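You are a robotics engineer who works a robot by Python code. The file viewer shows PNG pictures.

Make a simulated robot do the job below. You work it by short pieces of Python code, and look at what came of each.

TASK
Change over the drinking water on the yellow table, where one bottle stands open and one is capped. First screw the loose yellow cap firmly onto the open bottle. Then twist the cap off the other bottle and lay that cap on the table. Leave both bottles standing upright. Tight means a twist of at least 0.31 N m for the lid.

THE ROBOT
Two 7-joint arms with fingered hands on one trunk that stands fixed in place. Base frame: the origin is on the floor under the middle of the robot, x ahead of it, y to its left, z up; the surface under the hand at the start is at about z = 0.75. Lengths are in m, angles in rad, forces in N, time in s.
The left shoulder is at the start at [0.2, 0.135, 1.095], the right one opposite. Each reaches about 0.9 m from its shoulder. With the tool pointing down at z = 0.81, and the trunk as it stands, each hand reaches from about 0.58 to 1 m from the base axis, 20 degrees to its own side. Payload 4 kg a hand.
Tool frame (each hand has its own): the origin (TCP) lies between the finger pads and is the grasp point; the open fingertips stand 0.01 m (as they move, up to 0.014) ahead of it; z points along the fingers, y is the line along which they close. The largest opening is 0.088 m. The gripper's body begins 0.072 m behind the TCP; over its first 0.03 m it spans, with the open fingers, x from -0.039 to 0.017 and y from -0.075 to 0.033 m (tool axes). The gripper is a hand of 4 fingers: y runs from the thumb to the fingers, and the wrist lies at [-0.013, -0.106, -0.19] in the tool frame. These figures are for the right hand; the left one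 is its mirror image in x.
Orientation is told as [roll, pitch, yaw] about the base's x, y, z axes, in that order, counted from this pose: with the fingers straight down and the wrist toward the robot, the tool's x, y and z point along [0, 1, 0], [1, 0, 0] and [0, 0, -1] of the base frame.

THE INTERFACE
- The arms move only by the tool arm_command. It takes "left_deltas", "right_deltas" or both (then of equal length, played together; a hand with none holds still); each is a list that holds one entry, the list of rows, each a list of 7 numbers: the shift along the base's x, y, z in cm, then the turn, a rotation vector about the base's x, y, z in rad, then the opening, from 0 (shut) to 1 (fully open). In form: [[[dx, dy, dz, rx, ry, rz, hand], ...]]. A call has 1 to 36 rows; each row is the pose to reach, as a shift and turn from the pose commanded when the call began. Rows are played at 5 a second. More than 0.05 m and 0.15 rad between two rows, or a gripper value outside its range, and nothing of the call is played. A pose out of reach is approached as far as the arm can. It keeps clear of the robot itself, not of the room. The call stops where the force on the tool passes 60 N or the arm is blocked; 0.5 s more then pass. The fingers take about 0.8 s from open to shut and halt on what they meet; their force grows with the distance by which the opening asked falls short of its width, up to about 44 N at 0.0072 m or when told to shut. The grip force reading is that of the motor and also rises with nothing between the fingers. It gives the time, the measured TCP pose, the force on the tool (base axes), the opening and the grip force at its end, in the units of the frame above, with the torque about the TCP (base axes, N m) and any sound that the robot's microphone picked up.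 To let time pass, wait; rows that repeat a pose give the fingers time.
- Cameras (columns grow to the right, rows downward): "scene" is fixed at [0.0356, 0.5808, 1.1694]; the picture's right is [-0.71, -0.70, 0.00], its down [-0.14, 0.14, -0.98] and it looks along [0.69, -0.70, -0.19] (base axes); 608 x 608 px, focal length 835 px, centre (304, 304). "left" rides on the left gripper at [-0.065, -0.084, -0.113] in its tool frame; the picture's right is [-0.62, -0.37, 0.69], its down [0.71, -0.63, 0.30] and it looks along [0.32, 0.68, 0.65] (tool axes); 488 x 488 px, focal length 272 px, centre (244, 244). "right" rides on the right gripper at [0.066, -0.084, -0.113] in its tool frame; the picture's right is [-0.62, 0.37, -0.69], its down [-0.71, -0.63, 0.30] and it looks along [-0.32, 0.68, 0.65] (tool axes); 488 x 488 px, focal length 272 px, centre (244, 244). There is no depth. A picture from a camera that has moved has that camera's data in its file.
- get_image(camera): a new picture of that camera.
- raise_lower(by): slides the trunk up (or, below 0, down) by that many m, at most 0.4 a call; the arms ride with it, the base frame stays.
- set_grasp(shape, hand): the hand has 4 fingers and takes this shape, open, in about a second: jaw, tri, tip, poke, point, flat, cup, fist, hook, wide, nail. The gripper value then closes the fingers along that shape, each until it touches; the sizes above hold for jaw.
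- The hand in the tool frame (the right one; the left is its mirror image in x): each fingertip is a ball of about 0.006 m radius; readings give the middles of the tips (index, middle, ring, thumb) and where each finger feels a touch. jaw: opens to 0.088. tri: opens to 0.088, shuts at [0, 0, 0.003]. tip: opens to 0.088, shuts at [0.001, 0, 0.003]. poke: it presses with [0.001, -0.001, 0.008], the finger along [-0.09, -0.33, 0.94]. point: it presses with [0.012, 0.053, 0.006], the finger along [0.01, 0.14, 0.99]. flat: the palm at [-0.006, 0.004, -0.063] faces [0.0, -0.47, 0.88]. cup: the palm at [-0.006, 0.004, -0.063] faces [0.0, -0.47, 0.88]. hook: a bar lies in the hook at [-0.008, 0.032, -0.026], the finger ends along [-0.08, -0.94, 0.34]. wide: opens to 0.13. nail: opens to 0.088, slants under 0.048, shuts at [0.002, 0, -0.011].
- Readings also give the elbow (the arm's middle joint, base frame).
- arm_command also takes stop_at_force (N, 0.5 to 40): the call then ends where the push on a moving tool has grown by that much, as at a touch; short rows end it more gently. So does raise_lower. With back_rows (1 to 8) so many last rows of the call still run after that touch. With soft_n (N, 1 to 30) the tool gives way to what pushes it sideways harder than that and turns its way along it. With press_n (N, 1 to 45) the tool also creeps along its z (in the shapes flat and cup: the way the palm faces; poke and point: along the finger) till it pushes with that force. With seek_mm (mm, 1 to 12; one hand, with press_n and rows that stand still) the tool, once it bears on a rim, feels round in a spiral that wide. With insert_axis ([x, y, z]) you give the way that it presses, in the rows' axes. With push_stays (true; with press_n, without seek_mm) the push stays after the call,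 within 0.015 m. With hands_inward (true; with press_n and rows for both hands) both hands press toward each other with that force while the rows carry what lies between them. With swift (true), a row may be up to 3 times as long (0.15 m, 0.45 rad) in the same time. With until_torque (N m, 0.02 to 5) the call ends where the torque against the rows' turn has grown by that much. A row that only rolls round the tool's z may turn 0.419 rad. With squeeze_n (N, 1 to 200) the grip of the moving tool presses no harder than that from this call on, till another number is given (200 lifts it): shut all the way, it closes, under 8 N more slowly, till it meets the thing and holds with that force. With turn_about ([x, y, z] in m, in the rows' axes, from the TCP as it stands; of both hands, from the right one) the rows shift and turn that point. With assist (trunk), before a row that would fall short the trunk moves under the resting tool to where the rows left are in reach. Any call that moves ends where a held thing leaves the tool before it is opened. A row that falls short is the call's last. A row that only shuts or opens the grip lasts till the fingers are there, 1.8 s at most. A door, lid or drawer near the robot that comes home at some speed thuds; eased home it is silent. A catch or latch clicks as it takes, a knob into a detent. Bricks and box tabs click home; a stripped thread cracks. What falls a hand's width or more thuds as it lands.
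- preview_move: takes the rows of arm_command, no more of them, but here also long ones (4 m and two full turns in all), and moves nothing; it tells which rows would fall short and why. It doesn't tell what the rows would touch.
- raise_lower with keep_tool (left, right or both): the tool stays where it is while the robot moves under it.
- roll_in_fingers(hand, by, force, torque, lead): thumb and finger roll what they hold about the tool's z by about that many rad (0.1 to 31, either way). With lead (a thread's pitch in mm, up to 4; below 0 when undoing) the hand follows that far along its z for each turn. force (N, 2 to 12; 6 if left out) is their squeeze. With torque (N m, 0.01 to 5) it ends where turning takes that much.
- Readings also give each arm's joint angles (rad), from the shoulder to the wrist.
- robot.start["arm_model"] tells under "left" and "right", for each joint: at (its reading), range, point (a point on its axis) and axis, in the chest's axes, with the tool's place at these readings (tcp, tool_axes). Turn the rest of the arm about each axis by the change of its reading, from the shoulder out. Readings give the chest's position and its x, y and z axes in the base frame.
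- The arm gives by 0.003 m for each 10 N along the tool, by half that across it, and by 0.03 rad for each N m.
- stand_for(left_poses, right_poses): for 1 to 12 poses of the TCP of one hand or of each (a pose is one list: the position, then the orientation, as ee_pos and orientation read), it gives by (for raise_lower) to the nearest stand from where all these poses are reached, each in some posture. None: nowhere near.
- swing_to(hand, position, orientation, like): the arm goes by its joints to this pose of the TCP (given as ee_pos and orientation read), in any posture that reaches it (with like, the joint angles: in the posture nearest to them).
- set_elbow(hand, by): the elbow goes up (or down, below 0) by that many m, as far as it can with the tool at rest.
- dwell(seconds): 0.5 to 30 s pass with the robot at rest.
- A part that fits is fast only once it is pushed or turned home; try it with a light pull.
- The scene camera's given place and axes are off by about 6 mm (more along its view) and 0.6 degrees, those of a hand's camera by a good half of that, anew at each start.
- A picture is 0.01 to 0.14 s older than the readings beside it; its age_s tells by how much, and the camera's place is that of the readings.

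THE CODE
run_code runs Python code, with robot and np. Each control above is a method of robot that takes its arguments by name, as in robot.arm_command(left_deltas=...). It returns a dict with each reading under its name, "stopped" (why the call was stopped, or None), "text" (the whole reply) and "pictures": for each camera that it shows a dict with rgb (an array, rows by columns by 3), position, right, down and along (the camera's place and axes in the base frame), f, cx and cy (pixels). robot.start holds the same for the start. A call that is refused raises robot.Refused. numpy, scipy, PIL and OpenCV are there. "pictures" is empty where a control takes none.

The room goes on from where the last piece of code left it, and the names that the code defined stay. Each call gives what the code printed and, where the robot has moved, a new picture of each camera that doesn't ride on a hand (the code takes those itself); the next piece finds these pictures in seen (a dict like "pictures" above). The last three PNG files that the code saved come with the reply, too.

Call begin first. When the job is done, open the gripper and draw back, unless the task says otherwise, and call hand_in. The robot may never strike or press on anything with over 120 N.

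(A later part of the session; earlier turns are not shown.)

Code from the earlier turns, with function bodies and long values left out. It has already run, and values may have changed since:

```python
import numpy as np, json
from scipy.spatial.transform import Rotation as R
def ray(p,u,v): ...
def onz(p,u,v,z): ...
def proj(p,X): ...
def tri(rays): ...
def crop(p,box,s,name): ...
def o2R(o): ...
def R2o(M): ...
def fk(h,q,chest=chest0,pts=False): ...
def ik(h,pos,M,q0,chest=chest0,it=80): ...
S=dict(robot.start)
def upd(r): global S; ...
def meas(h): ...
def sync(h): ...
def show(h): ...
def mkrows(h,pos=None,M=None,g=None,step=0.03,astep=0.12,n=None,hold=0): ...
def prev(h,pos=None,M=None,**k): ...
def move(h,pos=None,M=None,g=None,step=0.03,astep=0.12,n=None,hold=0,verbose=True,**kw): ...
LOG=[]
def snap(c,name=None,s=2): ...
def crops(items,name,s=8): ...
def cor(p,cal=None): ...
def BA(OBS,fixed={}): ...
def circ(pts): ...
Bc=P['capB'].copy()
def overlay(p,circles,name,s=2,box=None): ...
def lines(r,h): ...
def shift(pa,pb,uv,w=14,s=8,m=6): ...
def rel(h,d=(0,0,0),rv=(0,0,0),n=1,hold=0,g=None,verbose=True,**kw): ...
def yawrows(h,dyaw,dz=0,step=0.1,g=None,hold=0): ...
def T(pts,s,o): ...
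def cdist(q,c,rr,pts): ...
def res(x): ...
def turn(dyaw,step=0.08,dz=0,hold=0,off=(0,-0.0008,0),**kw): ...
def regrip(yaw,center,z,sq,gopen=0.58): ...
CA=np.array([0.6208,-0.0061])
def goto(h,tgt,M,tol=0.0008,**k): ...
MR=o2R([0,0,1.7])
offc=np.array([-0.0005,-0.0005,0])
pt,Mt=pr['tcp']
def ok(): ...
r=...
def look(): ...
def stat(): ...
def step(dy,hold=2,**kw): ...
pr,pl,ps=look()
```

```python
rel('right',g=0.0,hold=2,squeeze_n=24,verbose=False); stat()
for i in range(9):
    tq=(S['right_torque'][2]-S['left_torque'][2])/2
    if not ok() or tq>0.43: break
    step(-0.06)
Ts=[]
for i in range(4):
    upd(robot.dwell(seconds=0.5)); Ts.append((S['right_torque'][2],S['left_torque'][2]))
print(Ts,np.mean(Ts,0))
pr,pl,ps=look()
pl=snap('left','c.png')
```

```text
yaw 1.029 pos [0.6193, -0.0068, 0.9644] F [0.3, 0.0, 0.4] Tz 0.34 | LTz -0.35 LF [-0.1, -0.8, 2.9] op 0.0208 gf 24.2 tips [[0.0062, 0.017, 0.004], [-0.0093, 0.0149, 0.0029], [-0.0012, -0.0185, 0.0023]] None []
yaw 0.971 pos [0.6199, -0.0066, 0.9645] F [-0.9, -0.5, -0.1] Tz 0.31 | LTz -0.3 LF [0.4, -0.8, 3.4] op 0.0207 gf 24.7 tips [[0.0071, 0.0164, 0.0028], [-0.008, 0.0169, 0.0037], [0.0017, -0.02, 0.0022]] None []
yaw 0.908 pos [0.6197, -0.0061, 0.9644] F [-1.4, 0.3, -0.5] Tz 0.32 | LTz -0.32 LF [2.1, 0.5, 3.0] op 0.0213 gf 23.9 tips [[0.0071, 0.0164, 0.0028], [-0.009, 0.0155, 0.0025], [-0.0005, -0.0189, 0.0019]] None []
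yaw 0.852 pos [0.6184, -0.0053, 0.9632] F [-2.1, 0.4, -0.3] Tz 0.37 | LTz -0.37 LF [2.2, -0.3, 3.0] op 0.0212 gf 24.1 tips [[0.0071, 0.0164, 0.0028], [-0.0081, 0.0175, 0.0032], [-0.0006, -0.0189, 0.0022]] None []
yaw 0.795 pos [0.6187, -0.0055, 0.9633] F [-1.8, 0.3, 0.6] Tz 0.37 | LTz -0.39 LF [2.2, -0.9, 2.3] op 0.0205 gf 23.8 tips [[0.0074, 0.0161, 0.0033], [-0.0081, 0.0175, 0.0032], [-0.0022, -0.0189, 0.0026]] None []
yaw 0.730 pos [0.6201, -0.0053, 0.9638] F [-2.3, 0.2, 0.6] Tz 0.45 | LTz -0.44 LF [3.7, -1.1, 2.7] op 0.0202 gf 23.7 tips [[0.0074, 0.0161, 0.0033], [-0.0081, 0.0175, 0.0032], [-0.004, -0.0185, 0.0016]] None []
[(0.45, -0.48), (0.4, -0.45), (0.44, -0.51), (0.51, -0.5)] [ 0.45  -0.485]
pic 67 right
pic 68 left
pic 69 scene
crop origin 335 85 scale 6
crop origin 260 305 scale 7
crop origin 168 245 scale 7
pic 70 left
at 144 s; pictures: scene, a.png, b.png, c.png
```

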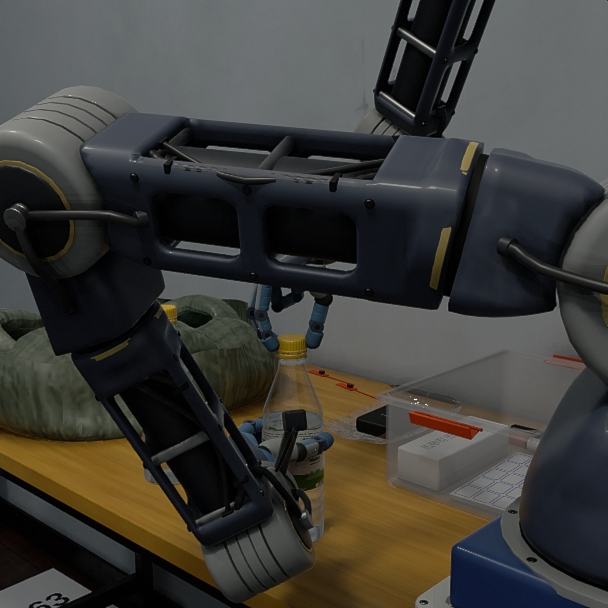

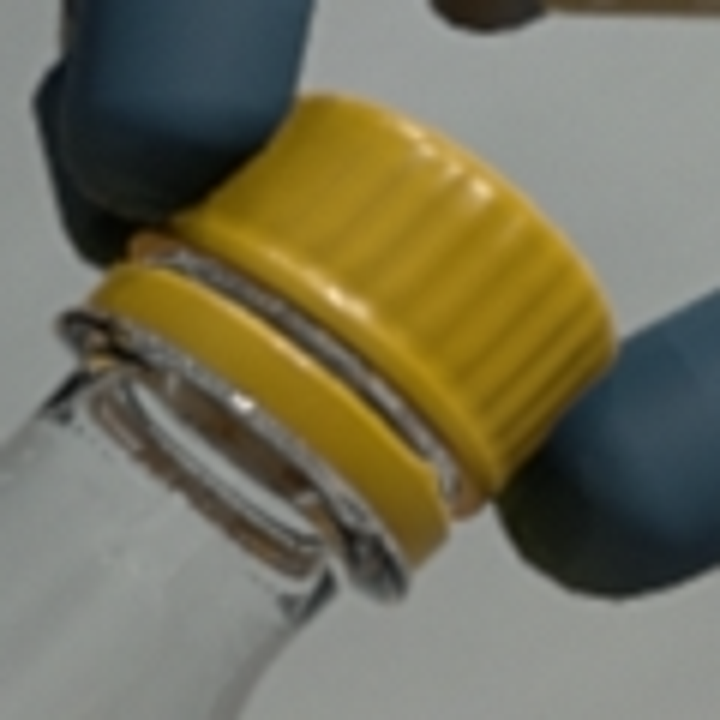

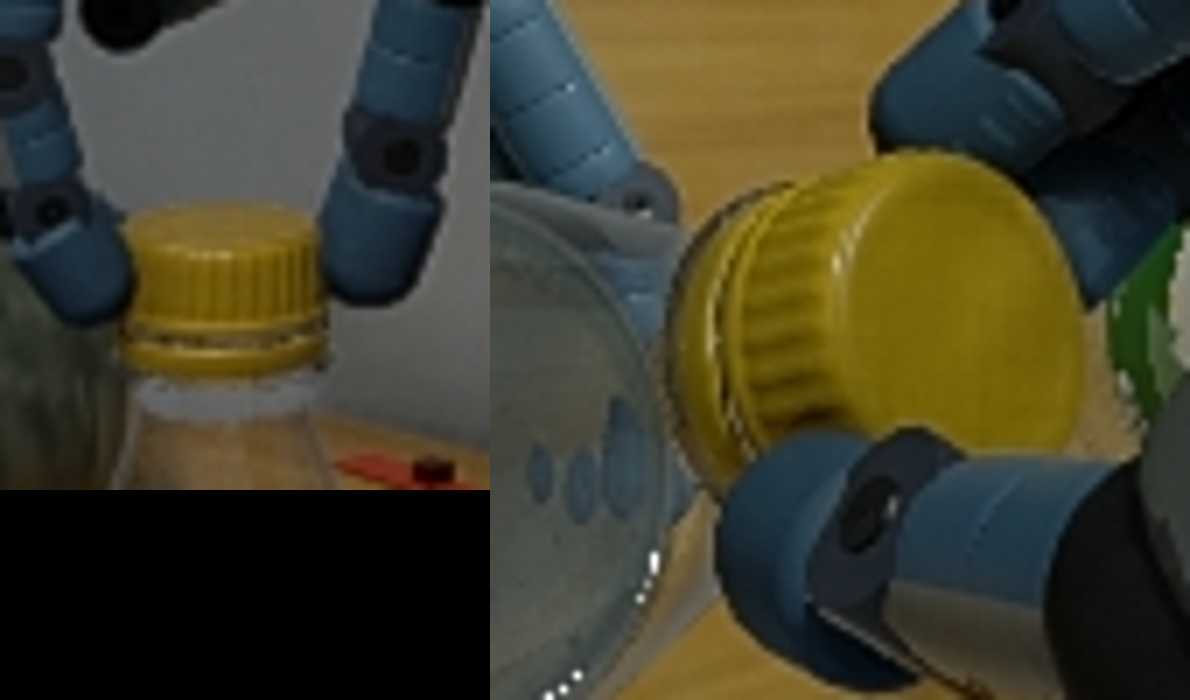

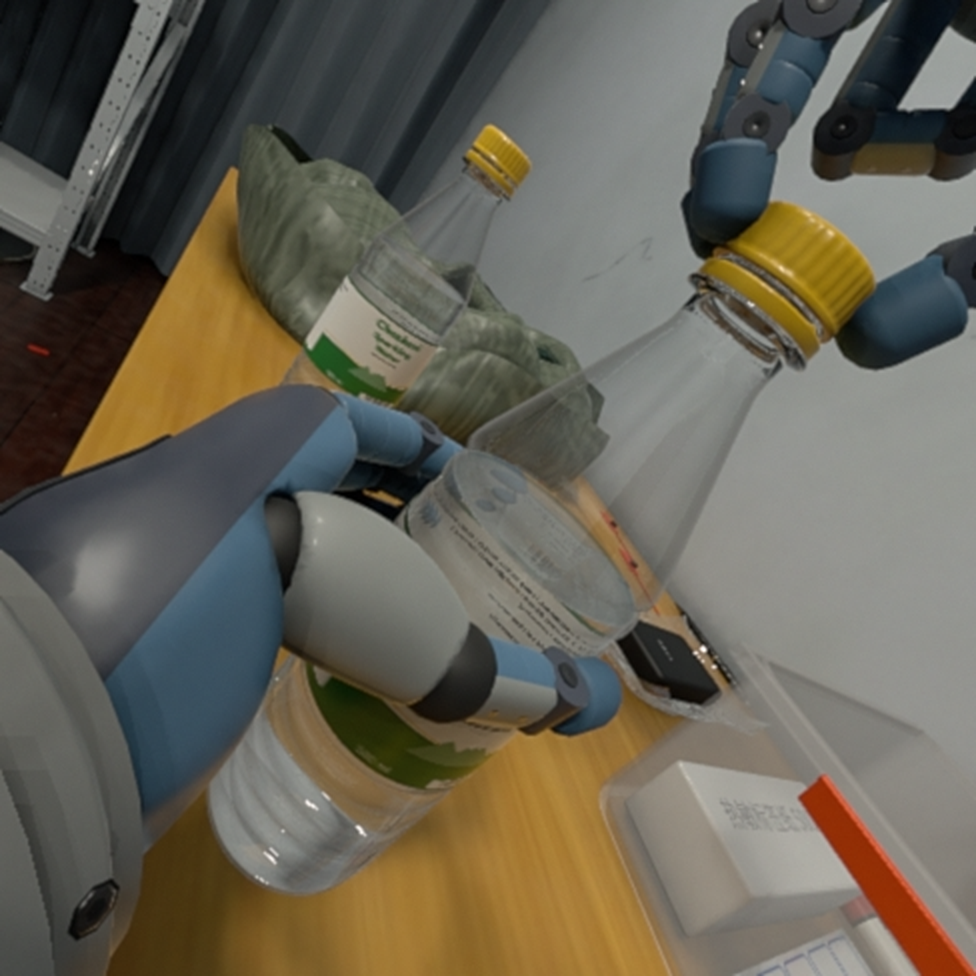

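```python
rel('right',g=0.0,hold=2,squeeze_n=8,verbose=False); stat()
rel('right',g=0.62,hold=3,verbose=False); stat()
rel('right',(0,0,0.05),n=5)
rel('left',(0,0,0.0006),g=0.0,hold=3,squeeze_n=8)
rel('left',g=0.0,hold=3,squeeze_n=2)
rel('left',g=0.76,hold=3)
rel('left',g=1.0,hold=3)
pt,Mt=meas('left')
rel('left',-0.13*Mt[:,2],n=13,stop_at_force=3)
pr=snap('right','a.png'); pl=snap('left','b.png')
```

```text
yaw 0.726 pos [0.6203, -0.0055, 0.9637] F [-2.2, 0.6, -0.5] Tz 0.26 | LTz -0.3 LF [2.6, -0.9, 2.9] op 0.023 gf 8.3 tips [[0.0082, 0.0158, 0.0033], [-0.0079, 0.0176, 0.0032], [-0.0015, -0.0211, 0.0016]] None []
yaw 0.716 pos [0.6205, -0.0057, 0.9639] F [0.4, 0.2, 0.3] Tz 0.01 | LTz -0.01 LF [0.4, -0.8, 2.8] op 0.0555 gf 0.1 tips [[0.008, 0.0328, 0.0031], [-0.0075, 0.0325, 0.0033], [-0.0004, -0.035, 0.004]] None []
right t 148.6 pos [0.6189, -0.0057, 1.0132] ori [-0.006, 0.0, 0.718] F [0.4, 0.8, -0.6] T [0.02, 0.0, -0.05] open 0.0555 gf 0.1 q [-0.857, 0.344, -0.822, 2.232, 1.484, 0.581, -1.864] stop None
left t 149.9 pos [0.6218, -0.0124, 0.861] ori [-1.573, 0.001, 0.141] F [-0.3, -0.9, 1.4] T [-0.02, -0.07, 0.02] open 0.0543 gf 8.5 q [0.503, 1.351, 0.375, 2.185, 2.056, 1.396, -2.061] stop None
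left t 151.0 pos [0.6227, -0.0129, 0.862] ori [-1.573, 0.001, 0.141] F [0.7, -0.1, 0.3] T [-0.02, 0.01, 0.01] open 0.0561 gf 2.3 q [0.503, 1.351, 0.375, 2.185, 2.056, 1.396, -2.061] stop None
left t 152.6 pos [0.6225, -0.0127, 0.8619] ori [-1.573, 0.003, 0.141] F [-0.6, -0.9, 0.1] T [-0.01, 0.0, 0.07] open 0.0667 gf 0.1 q [0.503, 1.351, 0.375, 2.185, 2.056, 1.396, -2.061] stop None
left t 154.2 pos [0.6225, -0.0127, 0.8619] ori [-1.573, 0.003, 0.141] F [-0.2, -0.5, 1.0] T [-0.02, 0.03, 0.0] open 0.0878 gf 0.0 q [0.503, 1.351, 0.375, 2.185, 2.056, 1.395, -2.061] stop None
left t 159.9 pos [0.604, 0.1174, 0.8611] ori [-1.573, 0.003, 0.143] F [0.8, -0.5, -0.2] T [-0.02, -0.03, -0.01] open 0.0878 gf 0.0 q [0.702, 1.278, 0.176, 2.126, 1.747, 1.445, -1.85] stop None
pic 71 right
pic 72 left
at 160 s; pictures: scene, a.png, b.png
```

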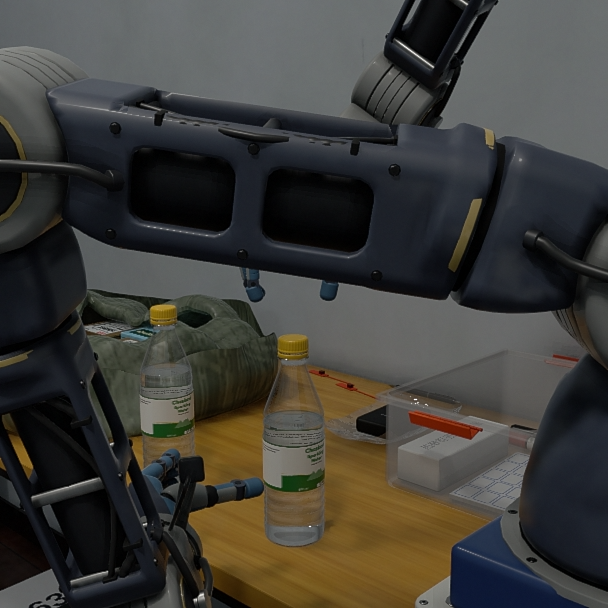

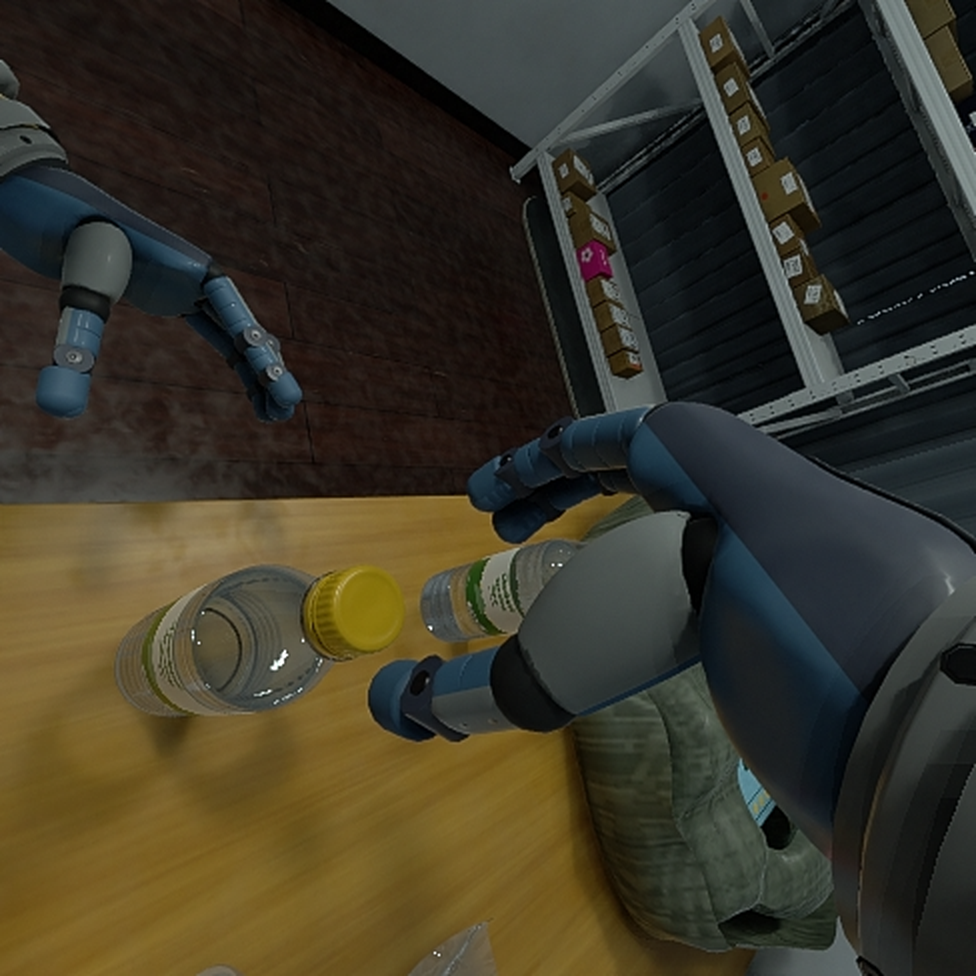

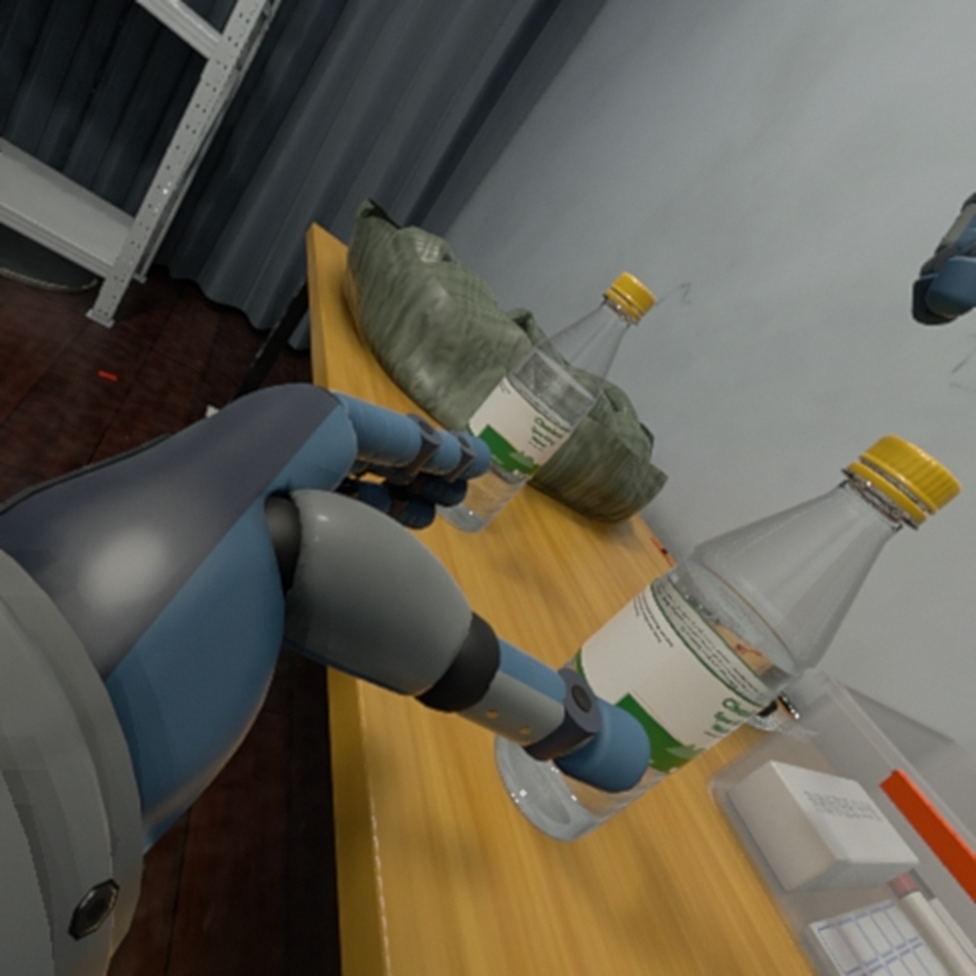

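```python
sync('right')
prev('right',[Bc[0],Bc[1],1.01],[0,0,0.8])
move('right',[Bc[0],Bc[1],1.01],[0,0,0.8],step=0.025,hold=2)
prB1=snap('right'); psB=snap('scene')
print(robot.preview_move(right_deltas=[yawrows('right',0.8,dz=-0.045)])['text'])
print(robot.preview_move(right_deltas=[yawrows('right',-1.7,dz=-0.045)])['text'])
sync('right')
move('right',[Bc[0],Bc[1],1.0],[0,0,-0.5],astep=0.1,hold=2)
prB2=snap('right')
crops([(prB1,(185,300),35),(prB2,(190,300),35)],'a.png',s=10)
print(proj(cor(prB1),Bc),proj(cor(prB2),Bc),S['right_elbow'])
```

```text
every row is in reach
right fingertips at the last pose, as now bent (base frame): [[0.86, 0.019, 1.008], [0.871, 0.009, 1.008], [0.854, -0.029, 1.058], [0.819, -0.035, 1.008]]
right t 162.2 pos [0.844, -0.0071, 1.0109] ori [0.001, 0.001, 0.801] F [-1.4, -0.1, -0.7] T [-0.04, 0.0, -0.03] open 0.0555 gf 0.0 q [-0.482, 0.908, -0.761, 1.29, 1.33, 0.993, -1.456] stop None
pic 73 right
pic 74 scene
every row is in reach
right fingertips at the last pose, as now bent (base frame): [[0.834, 0.023, 0.963], [0.849, 0.023, 0.963], [0.864, -0.015, 1.013], [0.844, -0.045, 0.963]]
every row is in reach
right fingertips at the last pose, as now bent (base frame): [[0.87, -0.031, 0.963], [0.858, -0.04, 0.963], [0.823, -0.018, 1.013], [0.821, 0.018, 0.963]]
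right t 165.5 pos [0.8417, -0.0115, 0.9999] ori [-0.003, 0.0, -0.497] F [-0.8, -0.3, -0.1] T [0.02, 0.01, 0.02] open 0.0555 gf 0.1 q [-0.925, 1.192, -1.34, 1.374, 1.042, 0.792, 0.173] stop None
pic 75 right
crop origin 150 265 scale 10
crop origin 155 265 scale 10
[185.5933 306.032 ] [194.8858 300.3556] [0.4327, 0.113, 1.2192]
at 166 s; pictures: scene, a.png
```

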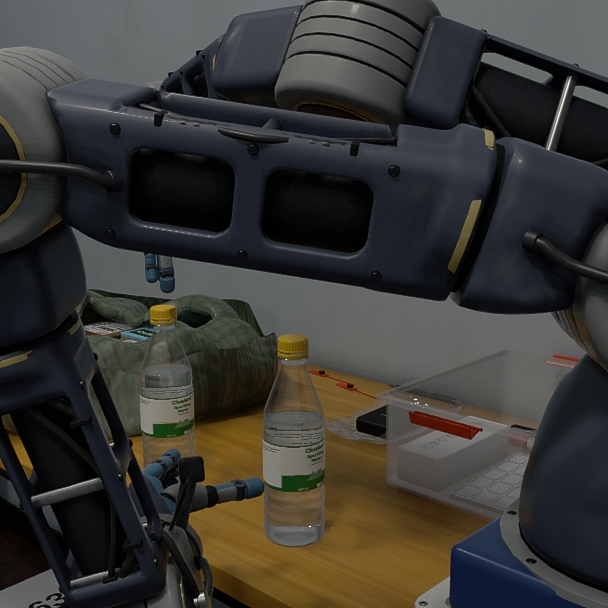

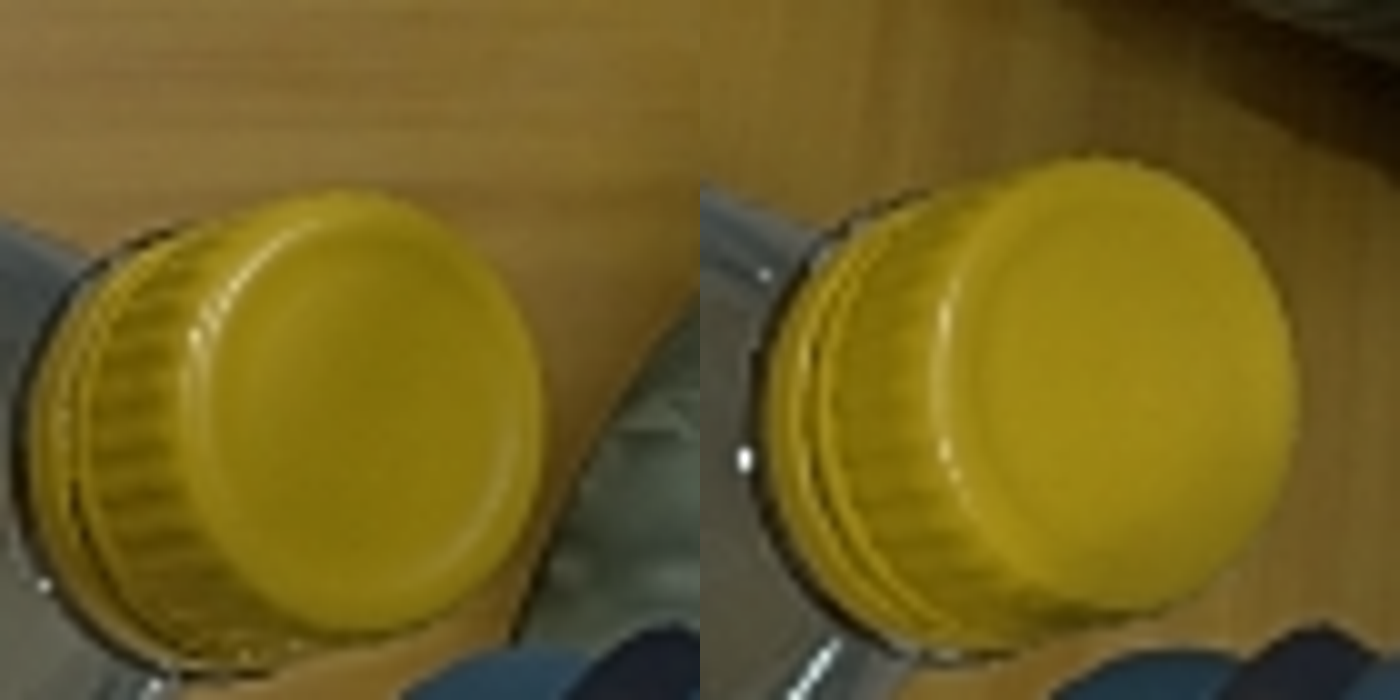

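```python
XB,e=tri([ray(cor(prB1),150+360/10,265+411/10),ray(cor(prB2),155+412/10,265+383/10)]); print(XB,e)
for p,uv in [(prB1,(186,306.1)),(prB2,(196.2,303.3))]: print(onz(cor(p),*uv,0.9665))
rel('right',(0,0,0.04),n=3)
r=upd(robot.set_elbow(hand='right',by=0.2)); sync('right'); show('right'); print(S['right_elbow']); lines(r,'zzz')
q=np.array(S['right_joint angles'])
for q0 in ([0.1,0.7,0,1.4,0,0.6,0],[0.4,0.8,0.4,1.4,0,0.6,0]):
  for yaw in [-0.8,0,0.8,1.4]:
    qq,e=ik('right',np.array([0.842,-0.01,0.965]),o2R([0,0,yaw]),q0); print(yaw,qq,round(e,4),fk('right',qq,pts=True)[2][3])
```

```text
[ 0.8403 -0.0101  0.969 ] [np.float64(0.0005543923023718298), np.float64(0.000554392302371903)]
[ 0.8426 -0.0101  0.9665]
[ 0.8405 -0.0114  0.9665]
right t 166.5 pos [0.842, -0.0126, 1.0405] ori [-0.004, -0.002, -0.497] F [0.1, 0.7, 0.2] T [-0.04, -0.01, -0.02] open 0.0555 gf 0.0 q [-0.922, 1.15, -1.395, 1.33, 1.007, 0.873, 0.185] stop None
right t 168.4 pos [0.8406, -0.0122, 1.0407] ori [-0.004, -0.004, -0.498] F [0.8, -0.2, 0.6] T [-0.02, 0.01, 0.01] open 0.0555 gf 0.1 q [-0.503, 0.733, -0.358, 1.335, -0.346, 0.658, 1.014] stop None
[0.4394, -0.0163, 1.3351]
[]
-0.8 [-0.6906  0.9794 -0.6805  1.2633 -0.0485  0.7256  1.1824] 0.0001 [0.459  0.0486 1.2705]
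0 [-0.3172  0.7692 -0.1732  1.4941 -0.0731  0.2546  0.2964] 0.0 [ 0.4662 -0.054   1.3271]
0.8 [ 0.2636  0.9203  0.589   1.3334 -0.0296  0.4914 -0.7718] 0.0 [ 0.5014 -0.1941  1.2873]
1.4 [ 0.2861  1.1438  0.7901  0.9542 -0.0882  1.0241 -1.3111] 0.0001 [ 0.5337 -0.2047  1.219 ]
-0.8 [-0.648   0.9538 -0.5916  1.2628 -0.1635  0.7311  1.2549] 0.0 [0.4622 0.0374 1.277 ]
0 [-0.2766  0.7651 -0.1102  1.4942 -0.2225  0.2591  0.4189] 0.0001 [ 0.468  -0.0628  1.328 ]
0.8 [ 0.3238  0.9571  0.7094  1.3336 -0.2339  0.5002 -0.6297] 0.0001 [ 0.5035 -0.2104  1.2781]
1.4 [ 0.3355  1.199   0.9585  0.9532 -0.28    1.0395 -1.2195] 0.0 [ 0.5355 -0.2188  1.2046]
at 168 s; pictures: scene
```

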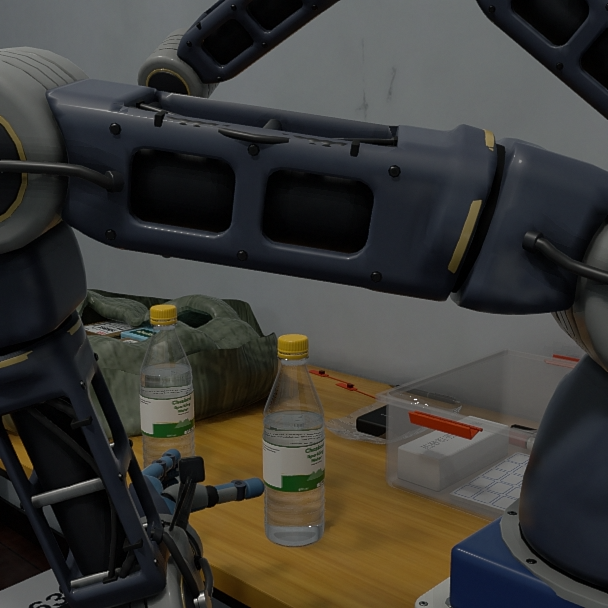

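```python
CB=np.array([0.8410,-0.0105])
ML=o2R([-np.pi/2,0,0.15]); zL=ML[:,2]
gB=np.r_[CB,0.860]
sync('left'); prev('left',gB-0.13*zL,ML)
move('left',gB-0.13*zL,ML,step=0.025,hold=1)
sync('left'); prev('left',gB+0.002*zL,ML)
move('left',gB-0.055*zL,ML,step=0.01,stop_at_force=3)
pl=snap('left'); overlay(pl,[(np.r_[CB,0.949],0.0157),(np.r_[CB,0.9665],0.015),(np.r_[CB,0.845],0.0323),(np.r_[CB,0.752],0.03)],'a.png')
print(S['left_elbow'])
```

```text
every row is in reach
left fingertips at the last pose, as now bent (base frame): [[0.871, 0.123, 0.865], [0.873, 0.121, 0.851], [0.872, 0.125, 0.837], [0.773, 0.109, 0.859]]
left t 170.8 pos [0.8217, 0.1191, 0.8596] ori [-1.571, -0.007, 0.151] F [0.5, 0.8, 0.5] T [0.01, 0.01, -0.02] open 0.0877 gf 0.0 q [0.501, 1.389, 0.288, 1.407, 1.82, 1.201, -1.321] stop None
every row is in reach
left fingertips at the last pose, as now bent (base frame): [[0.891, -0.009, 0.865], [0.892, -0.011, 0.851], [0.891, -0.007, 0.837], [0.793, -0.023, 0.86]]
left t 174.3 pos [0.8334, 0.0425, 0.8605] ori [-1.573, 0.002, 0.151] F [0.6, 0.7, -1.0] T [0.0, 0.02, -0.02] open 0.0877 gf 0.1 q [0.405, 1.396, 0.363, 1.438, 1.937, 1.122, -1.417] stop None
pic 76 left
[0.5371, 0.2661, 1.1202]
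at 174 s; pictures: scene, a.png
```

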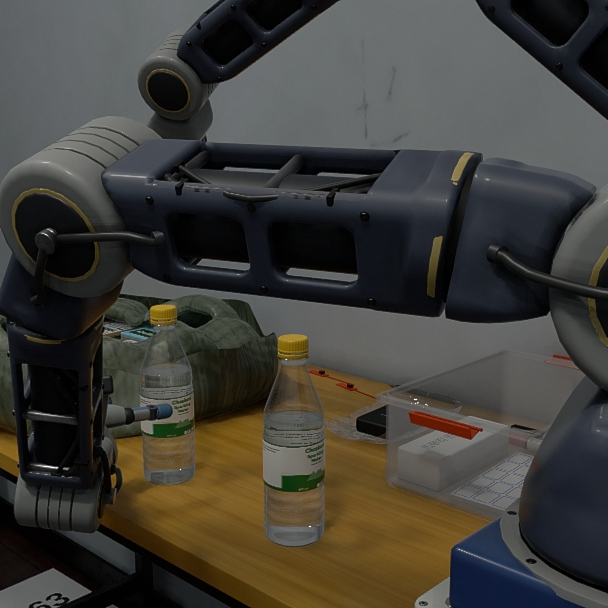

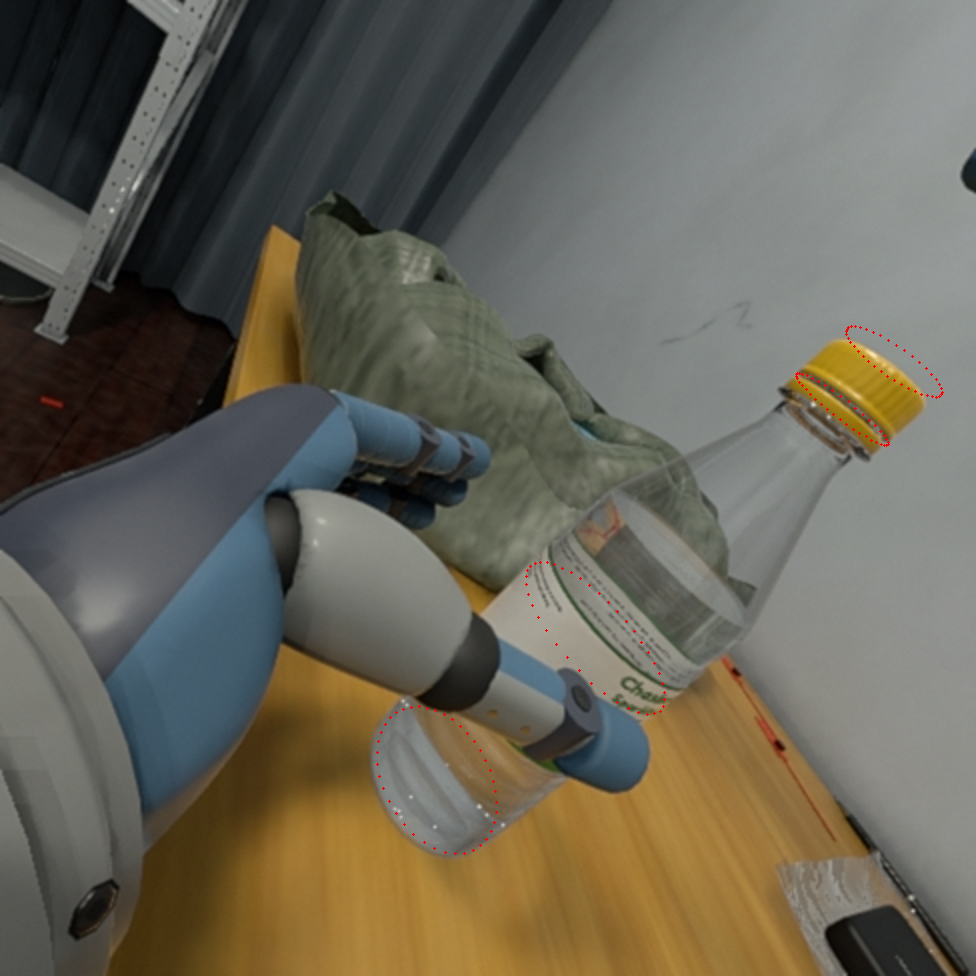

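```python
ps0=snap('scene'); pr0=snap('right')
uvB=proj(cor(pr0),np.r_[CB,0.9665]); print(uvB)
move('left',gB+0.001*zL-0.0008*ML[:,1],ML,step=0.008,stop_at_force=2.5,hold=1)
if not S['stopped']:
    rel('left',g=0.83,hold=2,verbose=False)
    r=rel('left',g=0.0,squeeze_n=4,hold=6); print(S['left_fingertips'],S['left_touch'])
    r=rel('left',g=0.0,squeeze_n=14,hold=4,verbose=False)
    r=rel('left',g=0.0,squeeze_n=27,hold=5,verbose=False)
    r=rel('left',(0,0,-0.0025),n=3,hold=4); lines(r,'left')
def dispB():
    pr2=snap('right'); ps2=snap('scene')
    s1,c1=shift(ps0,ps2,(163,315),w=14); s2,c2=shift(pr0,pr2,uvB-[5,0],w=24,m=10)
    d=onz(cor(pr2),*(uvB+s2),0.9665)-onz(cor(pr0),*uvB,0.9665)
    print('scene shift',s1,c1,'right shift',s2,c2,'disp',d); return d
d=dispB(); pl=snap('left','a.png')
```

```text
pic 77 scene
pic 78 right
[164.3718 310.3098]
left t 177.0 pos [0.8415, -0.0122, 0.859] ori [-1.573, 0.003, 0.151] F [-0.4, -0.7, 1.0] T [-0.03, 0.02, 0.04] open 0.0877 gf 0.1 q [0.326, 1.412, 0.414, 1.431, 2.026, 1.072, -1.489] stop None
left t 180.5 pos [0.8416, -0.0123, 0.8592] ori [-1.573, 0.002, 0.151] F [2.3, 0.4, 0.3] T [-0.01, -0.03, 0.0] open 0.0601 gf 3.8 q [0.326, 1.412, 0.414, 1.431, 2.026, 1.072, -1.489] stop None
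[[-0.0055, 0.0338, 0.0045], [0.0093, 0.0352, 0.0043], [0.0234, 0.0341, 0.0003], [-0.0003, -0.0375, 0.0028]] [[-0.0049, 0.03, 0.0021], [0.0086, 0.0296, 0.002], [0.0231, 0.0305, 0.0008], [-0.0007, -0.0324, -0.0014]]
left t 184.5 pos [0.8411, -0.0127, 0.8588] ori [-1.57, 0.0, 0.15] F [0.8, -0.7, 5.3] T [0.09, -0.15, -0.06] open 0.0463 gf 26.9 q [0.323, 1.414, 0.41, 1.426, 2.025, 1.066, -1.489] stop None
['left_ee_pos: [0.8411, -0.0127, 0.8588]', 'left_orientation: [-1.57, 0.0, 0.15]', 'left_contact_force: [0.8, -0.7, 5.3]', 'left_mean force: [1.14, -1.07, 4.76]', 'left_torque: [0.09, -0.15, -0.06]', 'left_opening: 0.0463', 'left_grasp_force: 26.9', 'left_shape: jaw', 'left_fingertips: [[-0.0051, 0.0311, 0.0029], [0.0091, 0.0321, 0.0032], [0.0227, 0.0334, 0.0001], [-0.0016, -0.0334, 0.0033]]', 'left_touch: [[-0.0049, 0.0299, 0.0013], [0.0089, 0.0288, 0.0021], [0.023, 0.0288, 0.0], [-0.0011, -0.0301, 0.0013]]', 'left_joint angles: [0.323, 1.414, 0.41, 1.426, 2.025, 1.066, -1.489]', 'left_elbow: [0.5475, 0.236, 1.1171]', "left joints allow a turn about the tool's z of: [1.222, -2.094]", 'trunk travel left (down, up): [-0.549, 0.221]']
pic 79 right
pic 80 scene
scene shift [-0.625  0.125] 0.9972716569900513 right shift [-1.25 -0.25] 0.9919769763946533 disp [-0.     0.001  0.   ]
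pic 81 left
at 185 s; pictures: scene, a.png
```

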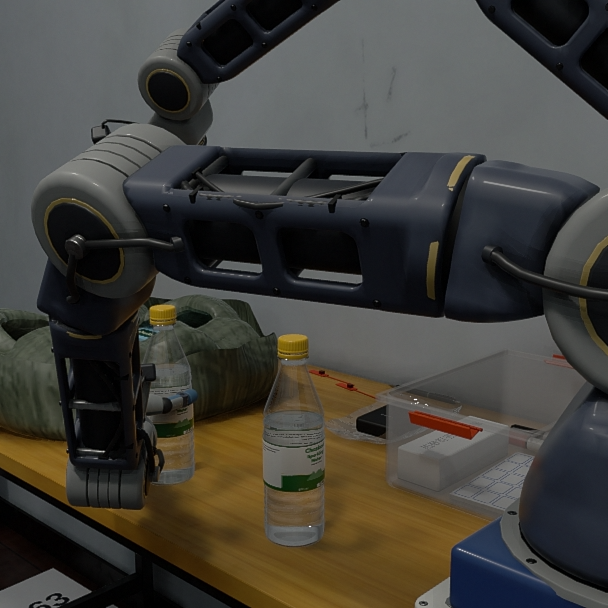

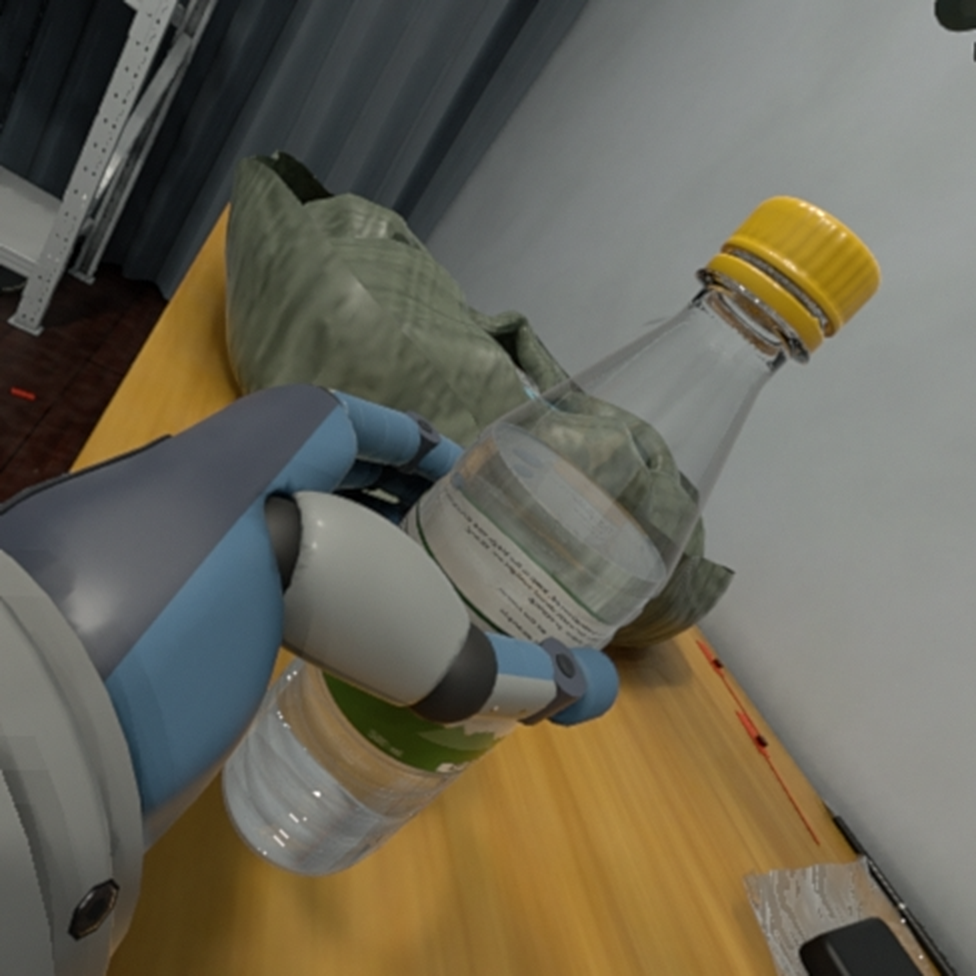

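```python
rel('left',(0,0,-0.001),n=1,hold=3)
CB=np.array([0.8410,-0.0097])
MR=o2R([0,0,-0.6])
goto('right',np.r_[CB,0.985]-MR@offc,MR,astep=0.08,step=0.012,tol=0.002)
goto('right',np.r_[CB,0.9642]-MR@offc,MR,step=0.005,stop_at_force=3)
pr=snap('right'); pl=snap('left'); pt,Mt=pr['tcp']
print(shift(LOG[60],pr,(224,292),w=32,m=8),S['right_elbow'],S['left_elbow'])
crops([(LOG[60],(225,292),45),(pr,(225,292),45)],'a.png',s=7)
crops([(pl,(400,130),80)],'b.png',s=5)
print(robot.preview_move(right_deltas=[yawrows('right',1.9)])['text'])
```

```text
left t 185.6 pos [0.8412, -0.0122, 0.8585] ori [-1.57, -0.002, 0.15] F [0.8, -1.0, 6.9] T [0.04, -0.09, -0.01] open 0.0463 gf 26.9 q [0.323, 1.415, 0.41, 1.422, 2.021, 1.068, -1.487] stop None
right t 187.1 pos [0.8427, -0.0098, 0.9842] ori [0.0, 0.001, -0.604] F [-0.1, 0.4, -0.4] T [0.01, 0.0, -0.03] open 0.0555 gf 0.0 q [-0.555, 0.841, -0.424, 1.342, -0.332, 0.623, 1.164] stop None
right t 190.5 pos [0.8414, -0.0097, 0.9635] ori [-0.001, 0.002, -0.601] F [0.2, -0.6, -0.1] T [0.01, 0.02, 0.01] open 0.0555 gf 0.1 q [-0.564, 0.871, -0.435, 1.36, -0.333, 0.583, 1.189] stop None
pic 82 right
pic 83 left
(array([2.375, 4.125]), 0.7990719079971313) [0.4579, 0.0121, 1.3025] [0.5457, 0.2388, 1.114]
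crop origin 180 247 scale 7
crop origin 180 247 scale 7
crop origin 320 50 scale 5
every row is in reach
right fingertips at the last pose, as now bent (base frame): [[0.842, 0.025, 0.96], [0.857, 0.021, 0.96], [0.86, -0.021, 1.01], [0.832, -0.043, 0.96]]
at 191 s; pictures: scene, a.png, b.png
```

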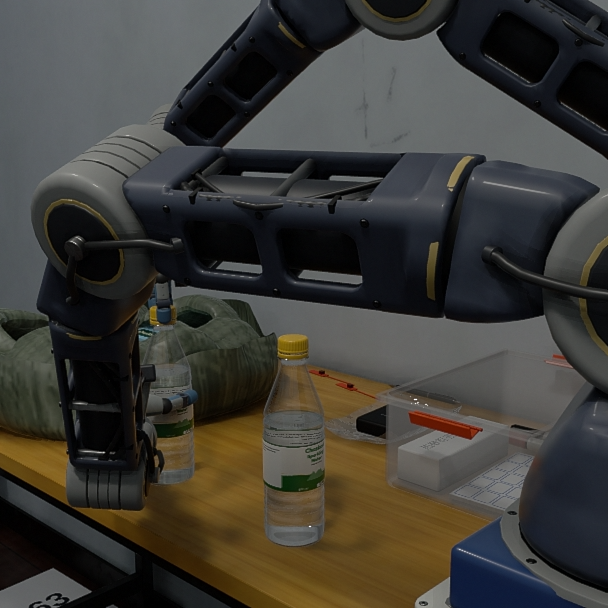

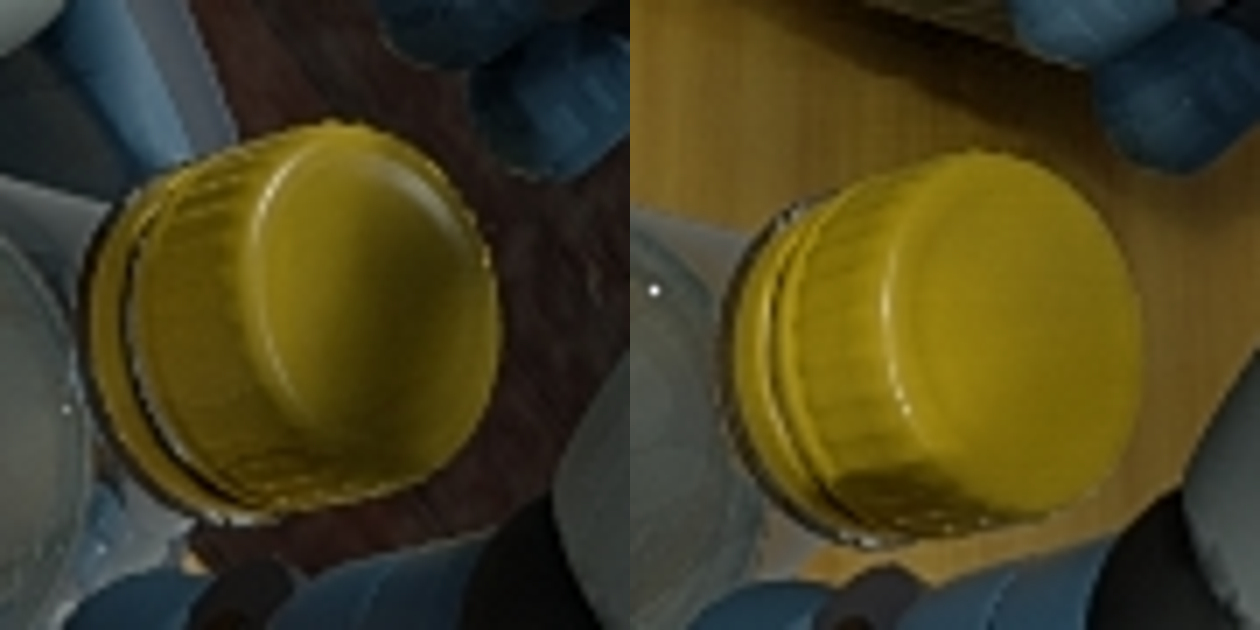

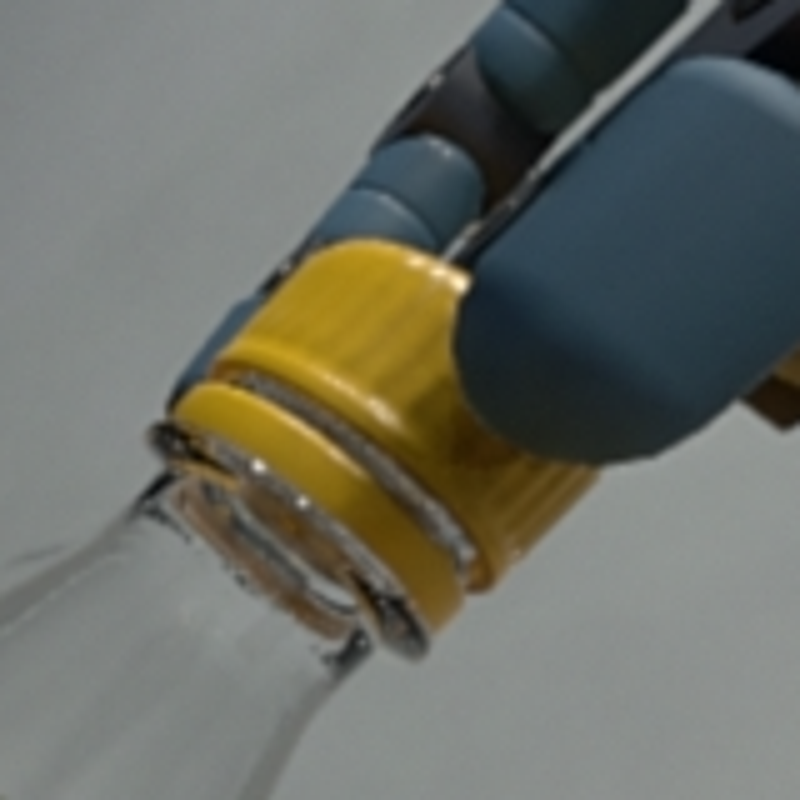

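```python
pt,Mt=meas('right')
rel('right',Mt@np.array([-0.0017,-0.0007,-0.0003]),n=2,hold=3)
pr=snap('right')
print(shift(LOG[60],pr,(224,292),w=32,m=8))
prB_ref=pr
rel('right',g=0.0,hold=6,squeeze_n=14,verbose=False); stat()
rel('right',g=0.0,hold=4,squeeze_n=24,verbose=False); stat(); print(S['right_touch'])
def look():
    pr=snap('right'); pl=snap('left'); ps=snap('scene')
    crops([(pl,(398,135),60),],'a.png',s=6)
    crops([(ps,(163,312),30),(pr,(220,295),50)],'b.png',s=7)
    return pr,pl,ps
pr,pl,ps=look()
```

```text
right t 191.6 pos [0.8398, -0.0105, 0.9629] ori [-0.001, 0.002, -0.601] F [0.4, 1.1, -0.4] T [-0.02, -0.02, 0.01] open 0.0555 gf 0.1 q [-0.565, 0.867, -0.436, 1.367, -0.333, 0.579, 1.189] stop None
pic 84 right
(array([1.75 , 2.625]), 0.8023013472557068)
yaw -0.601 pos [0.8398, -0.0105, 0.9627] F [0.4, 0.3, -0.5] Tz 0.04 | LTz -0.02 LF [-0.1, -1.3, 6.1] op 0.023 gf 12.4 tips [[0.0085, 0.0166, 0.0028], [-0.0077, 0.016, 0.0031], [-0.0001, -0.0205, 0.0022]] None []
yaw -0.602 pos [0.8398, -0.0102, 0.9628] F [0.2, 0.1, 0.4] Tz 0.08 | LTz -0.03 LF [0.3, 0.1, 6.0] op 0.0193 gf 23.9 tips [[0.0085, 0.0166, 0.0028], [-0.0077, 0.016, 0.0031], [-0.0016, -0.0202, 0.0018]] None []
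[[0.0063, 0.0131, 0.0024], [-0.0068, 0.0127, 0.0032], None, [-0.0001, -0.0173, 0.0017]]
pic 85 right
pic 86 left
pic 87 scene
crop origin 338 75 scale 6
crop origin 133 282 scale 7
crop origin 170 245 scale 7
at 196 s; pictures: scene, a.png, b.png
```

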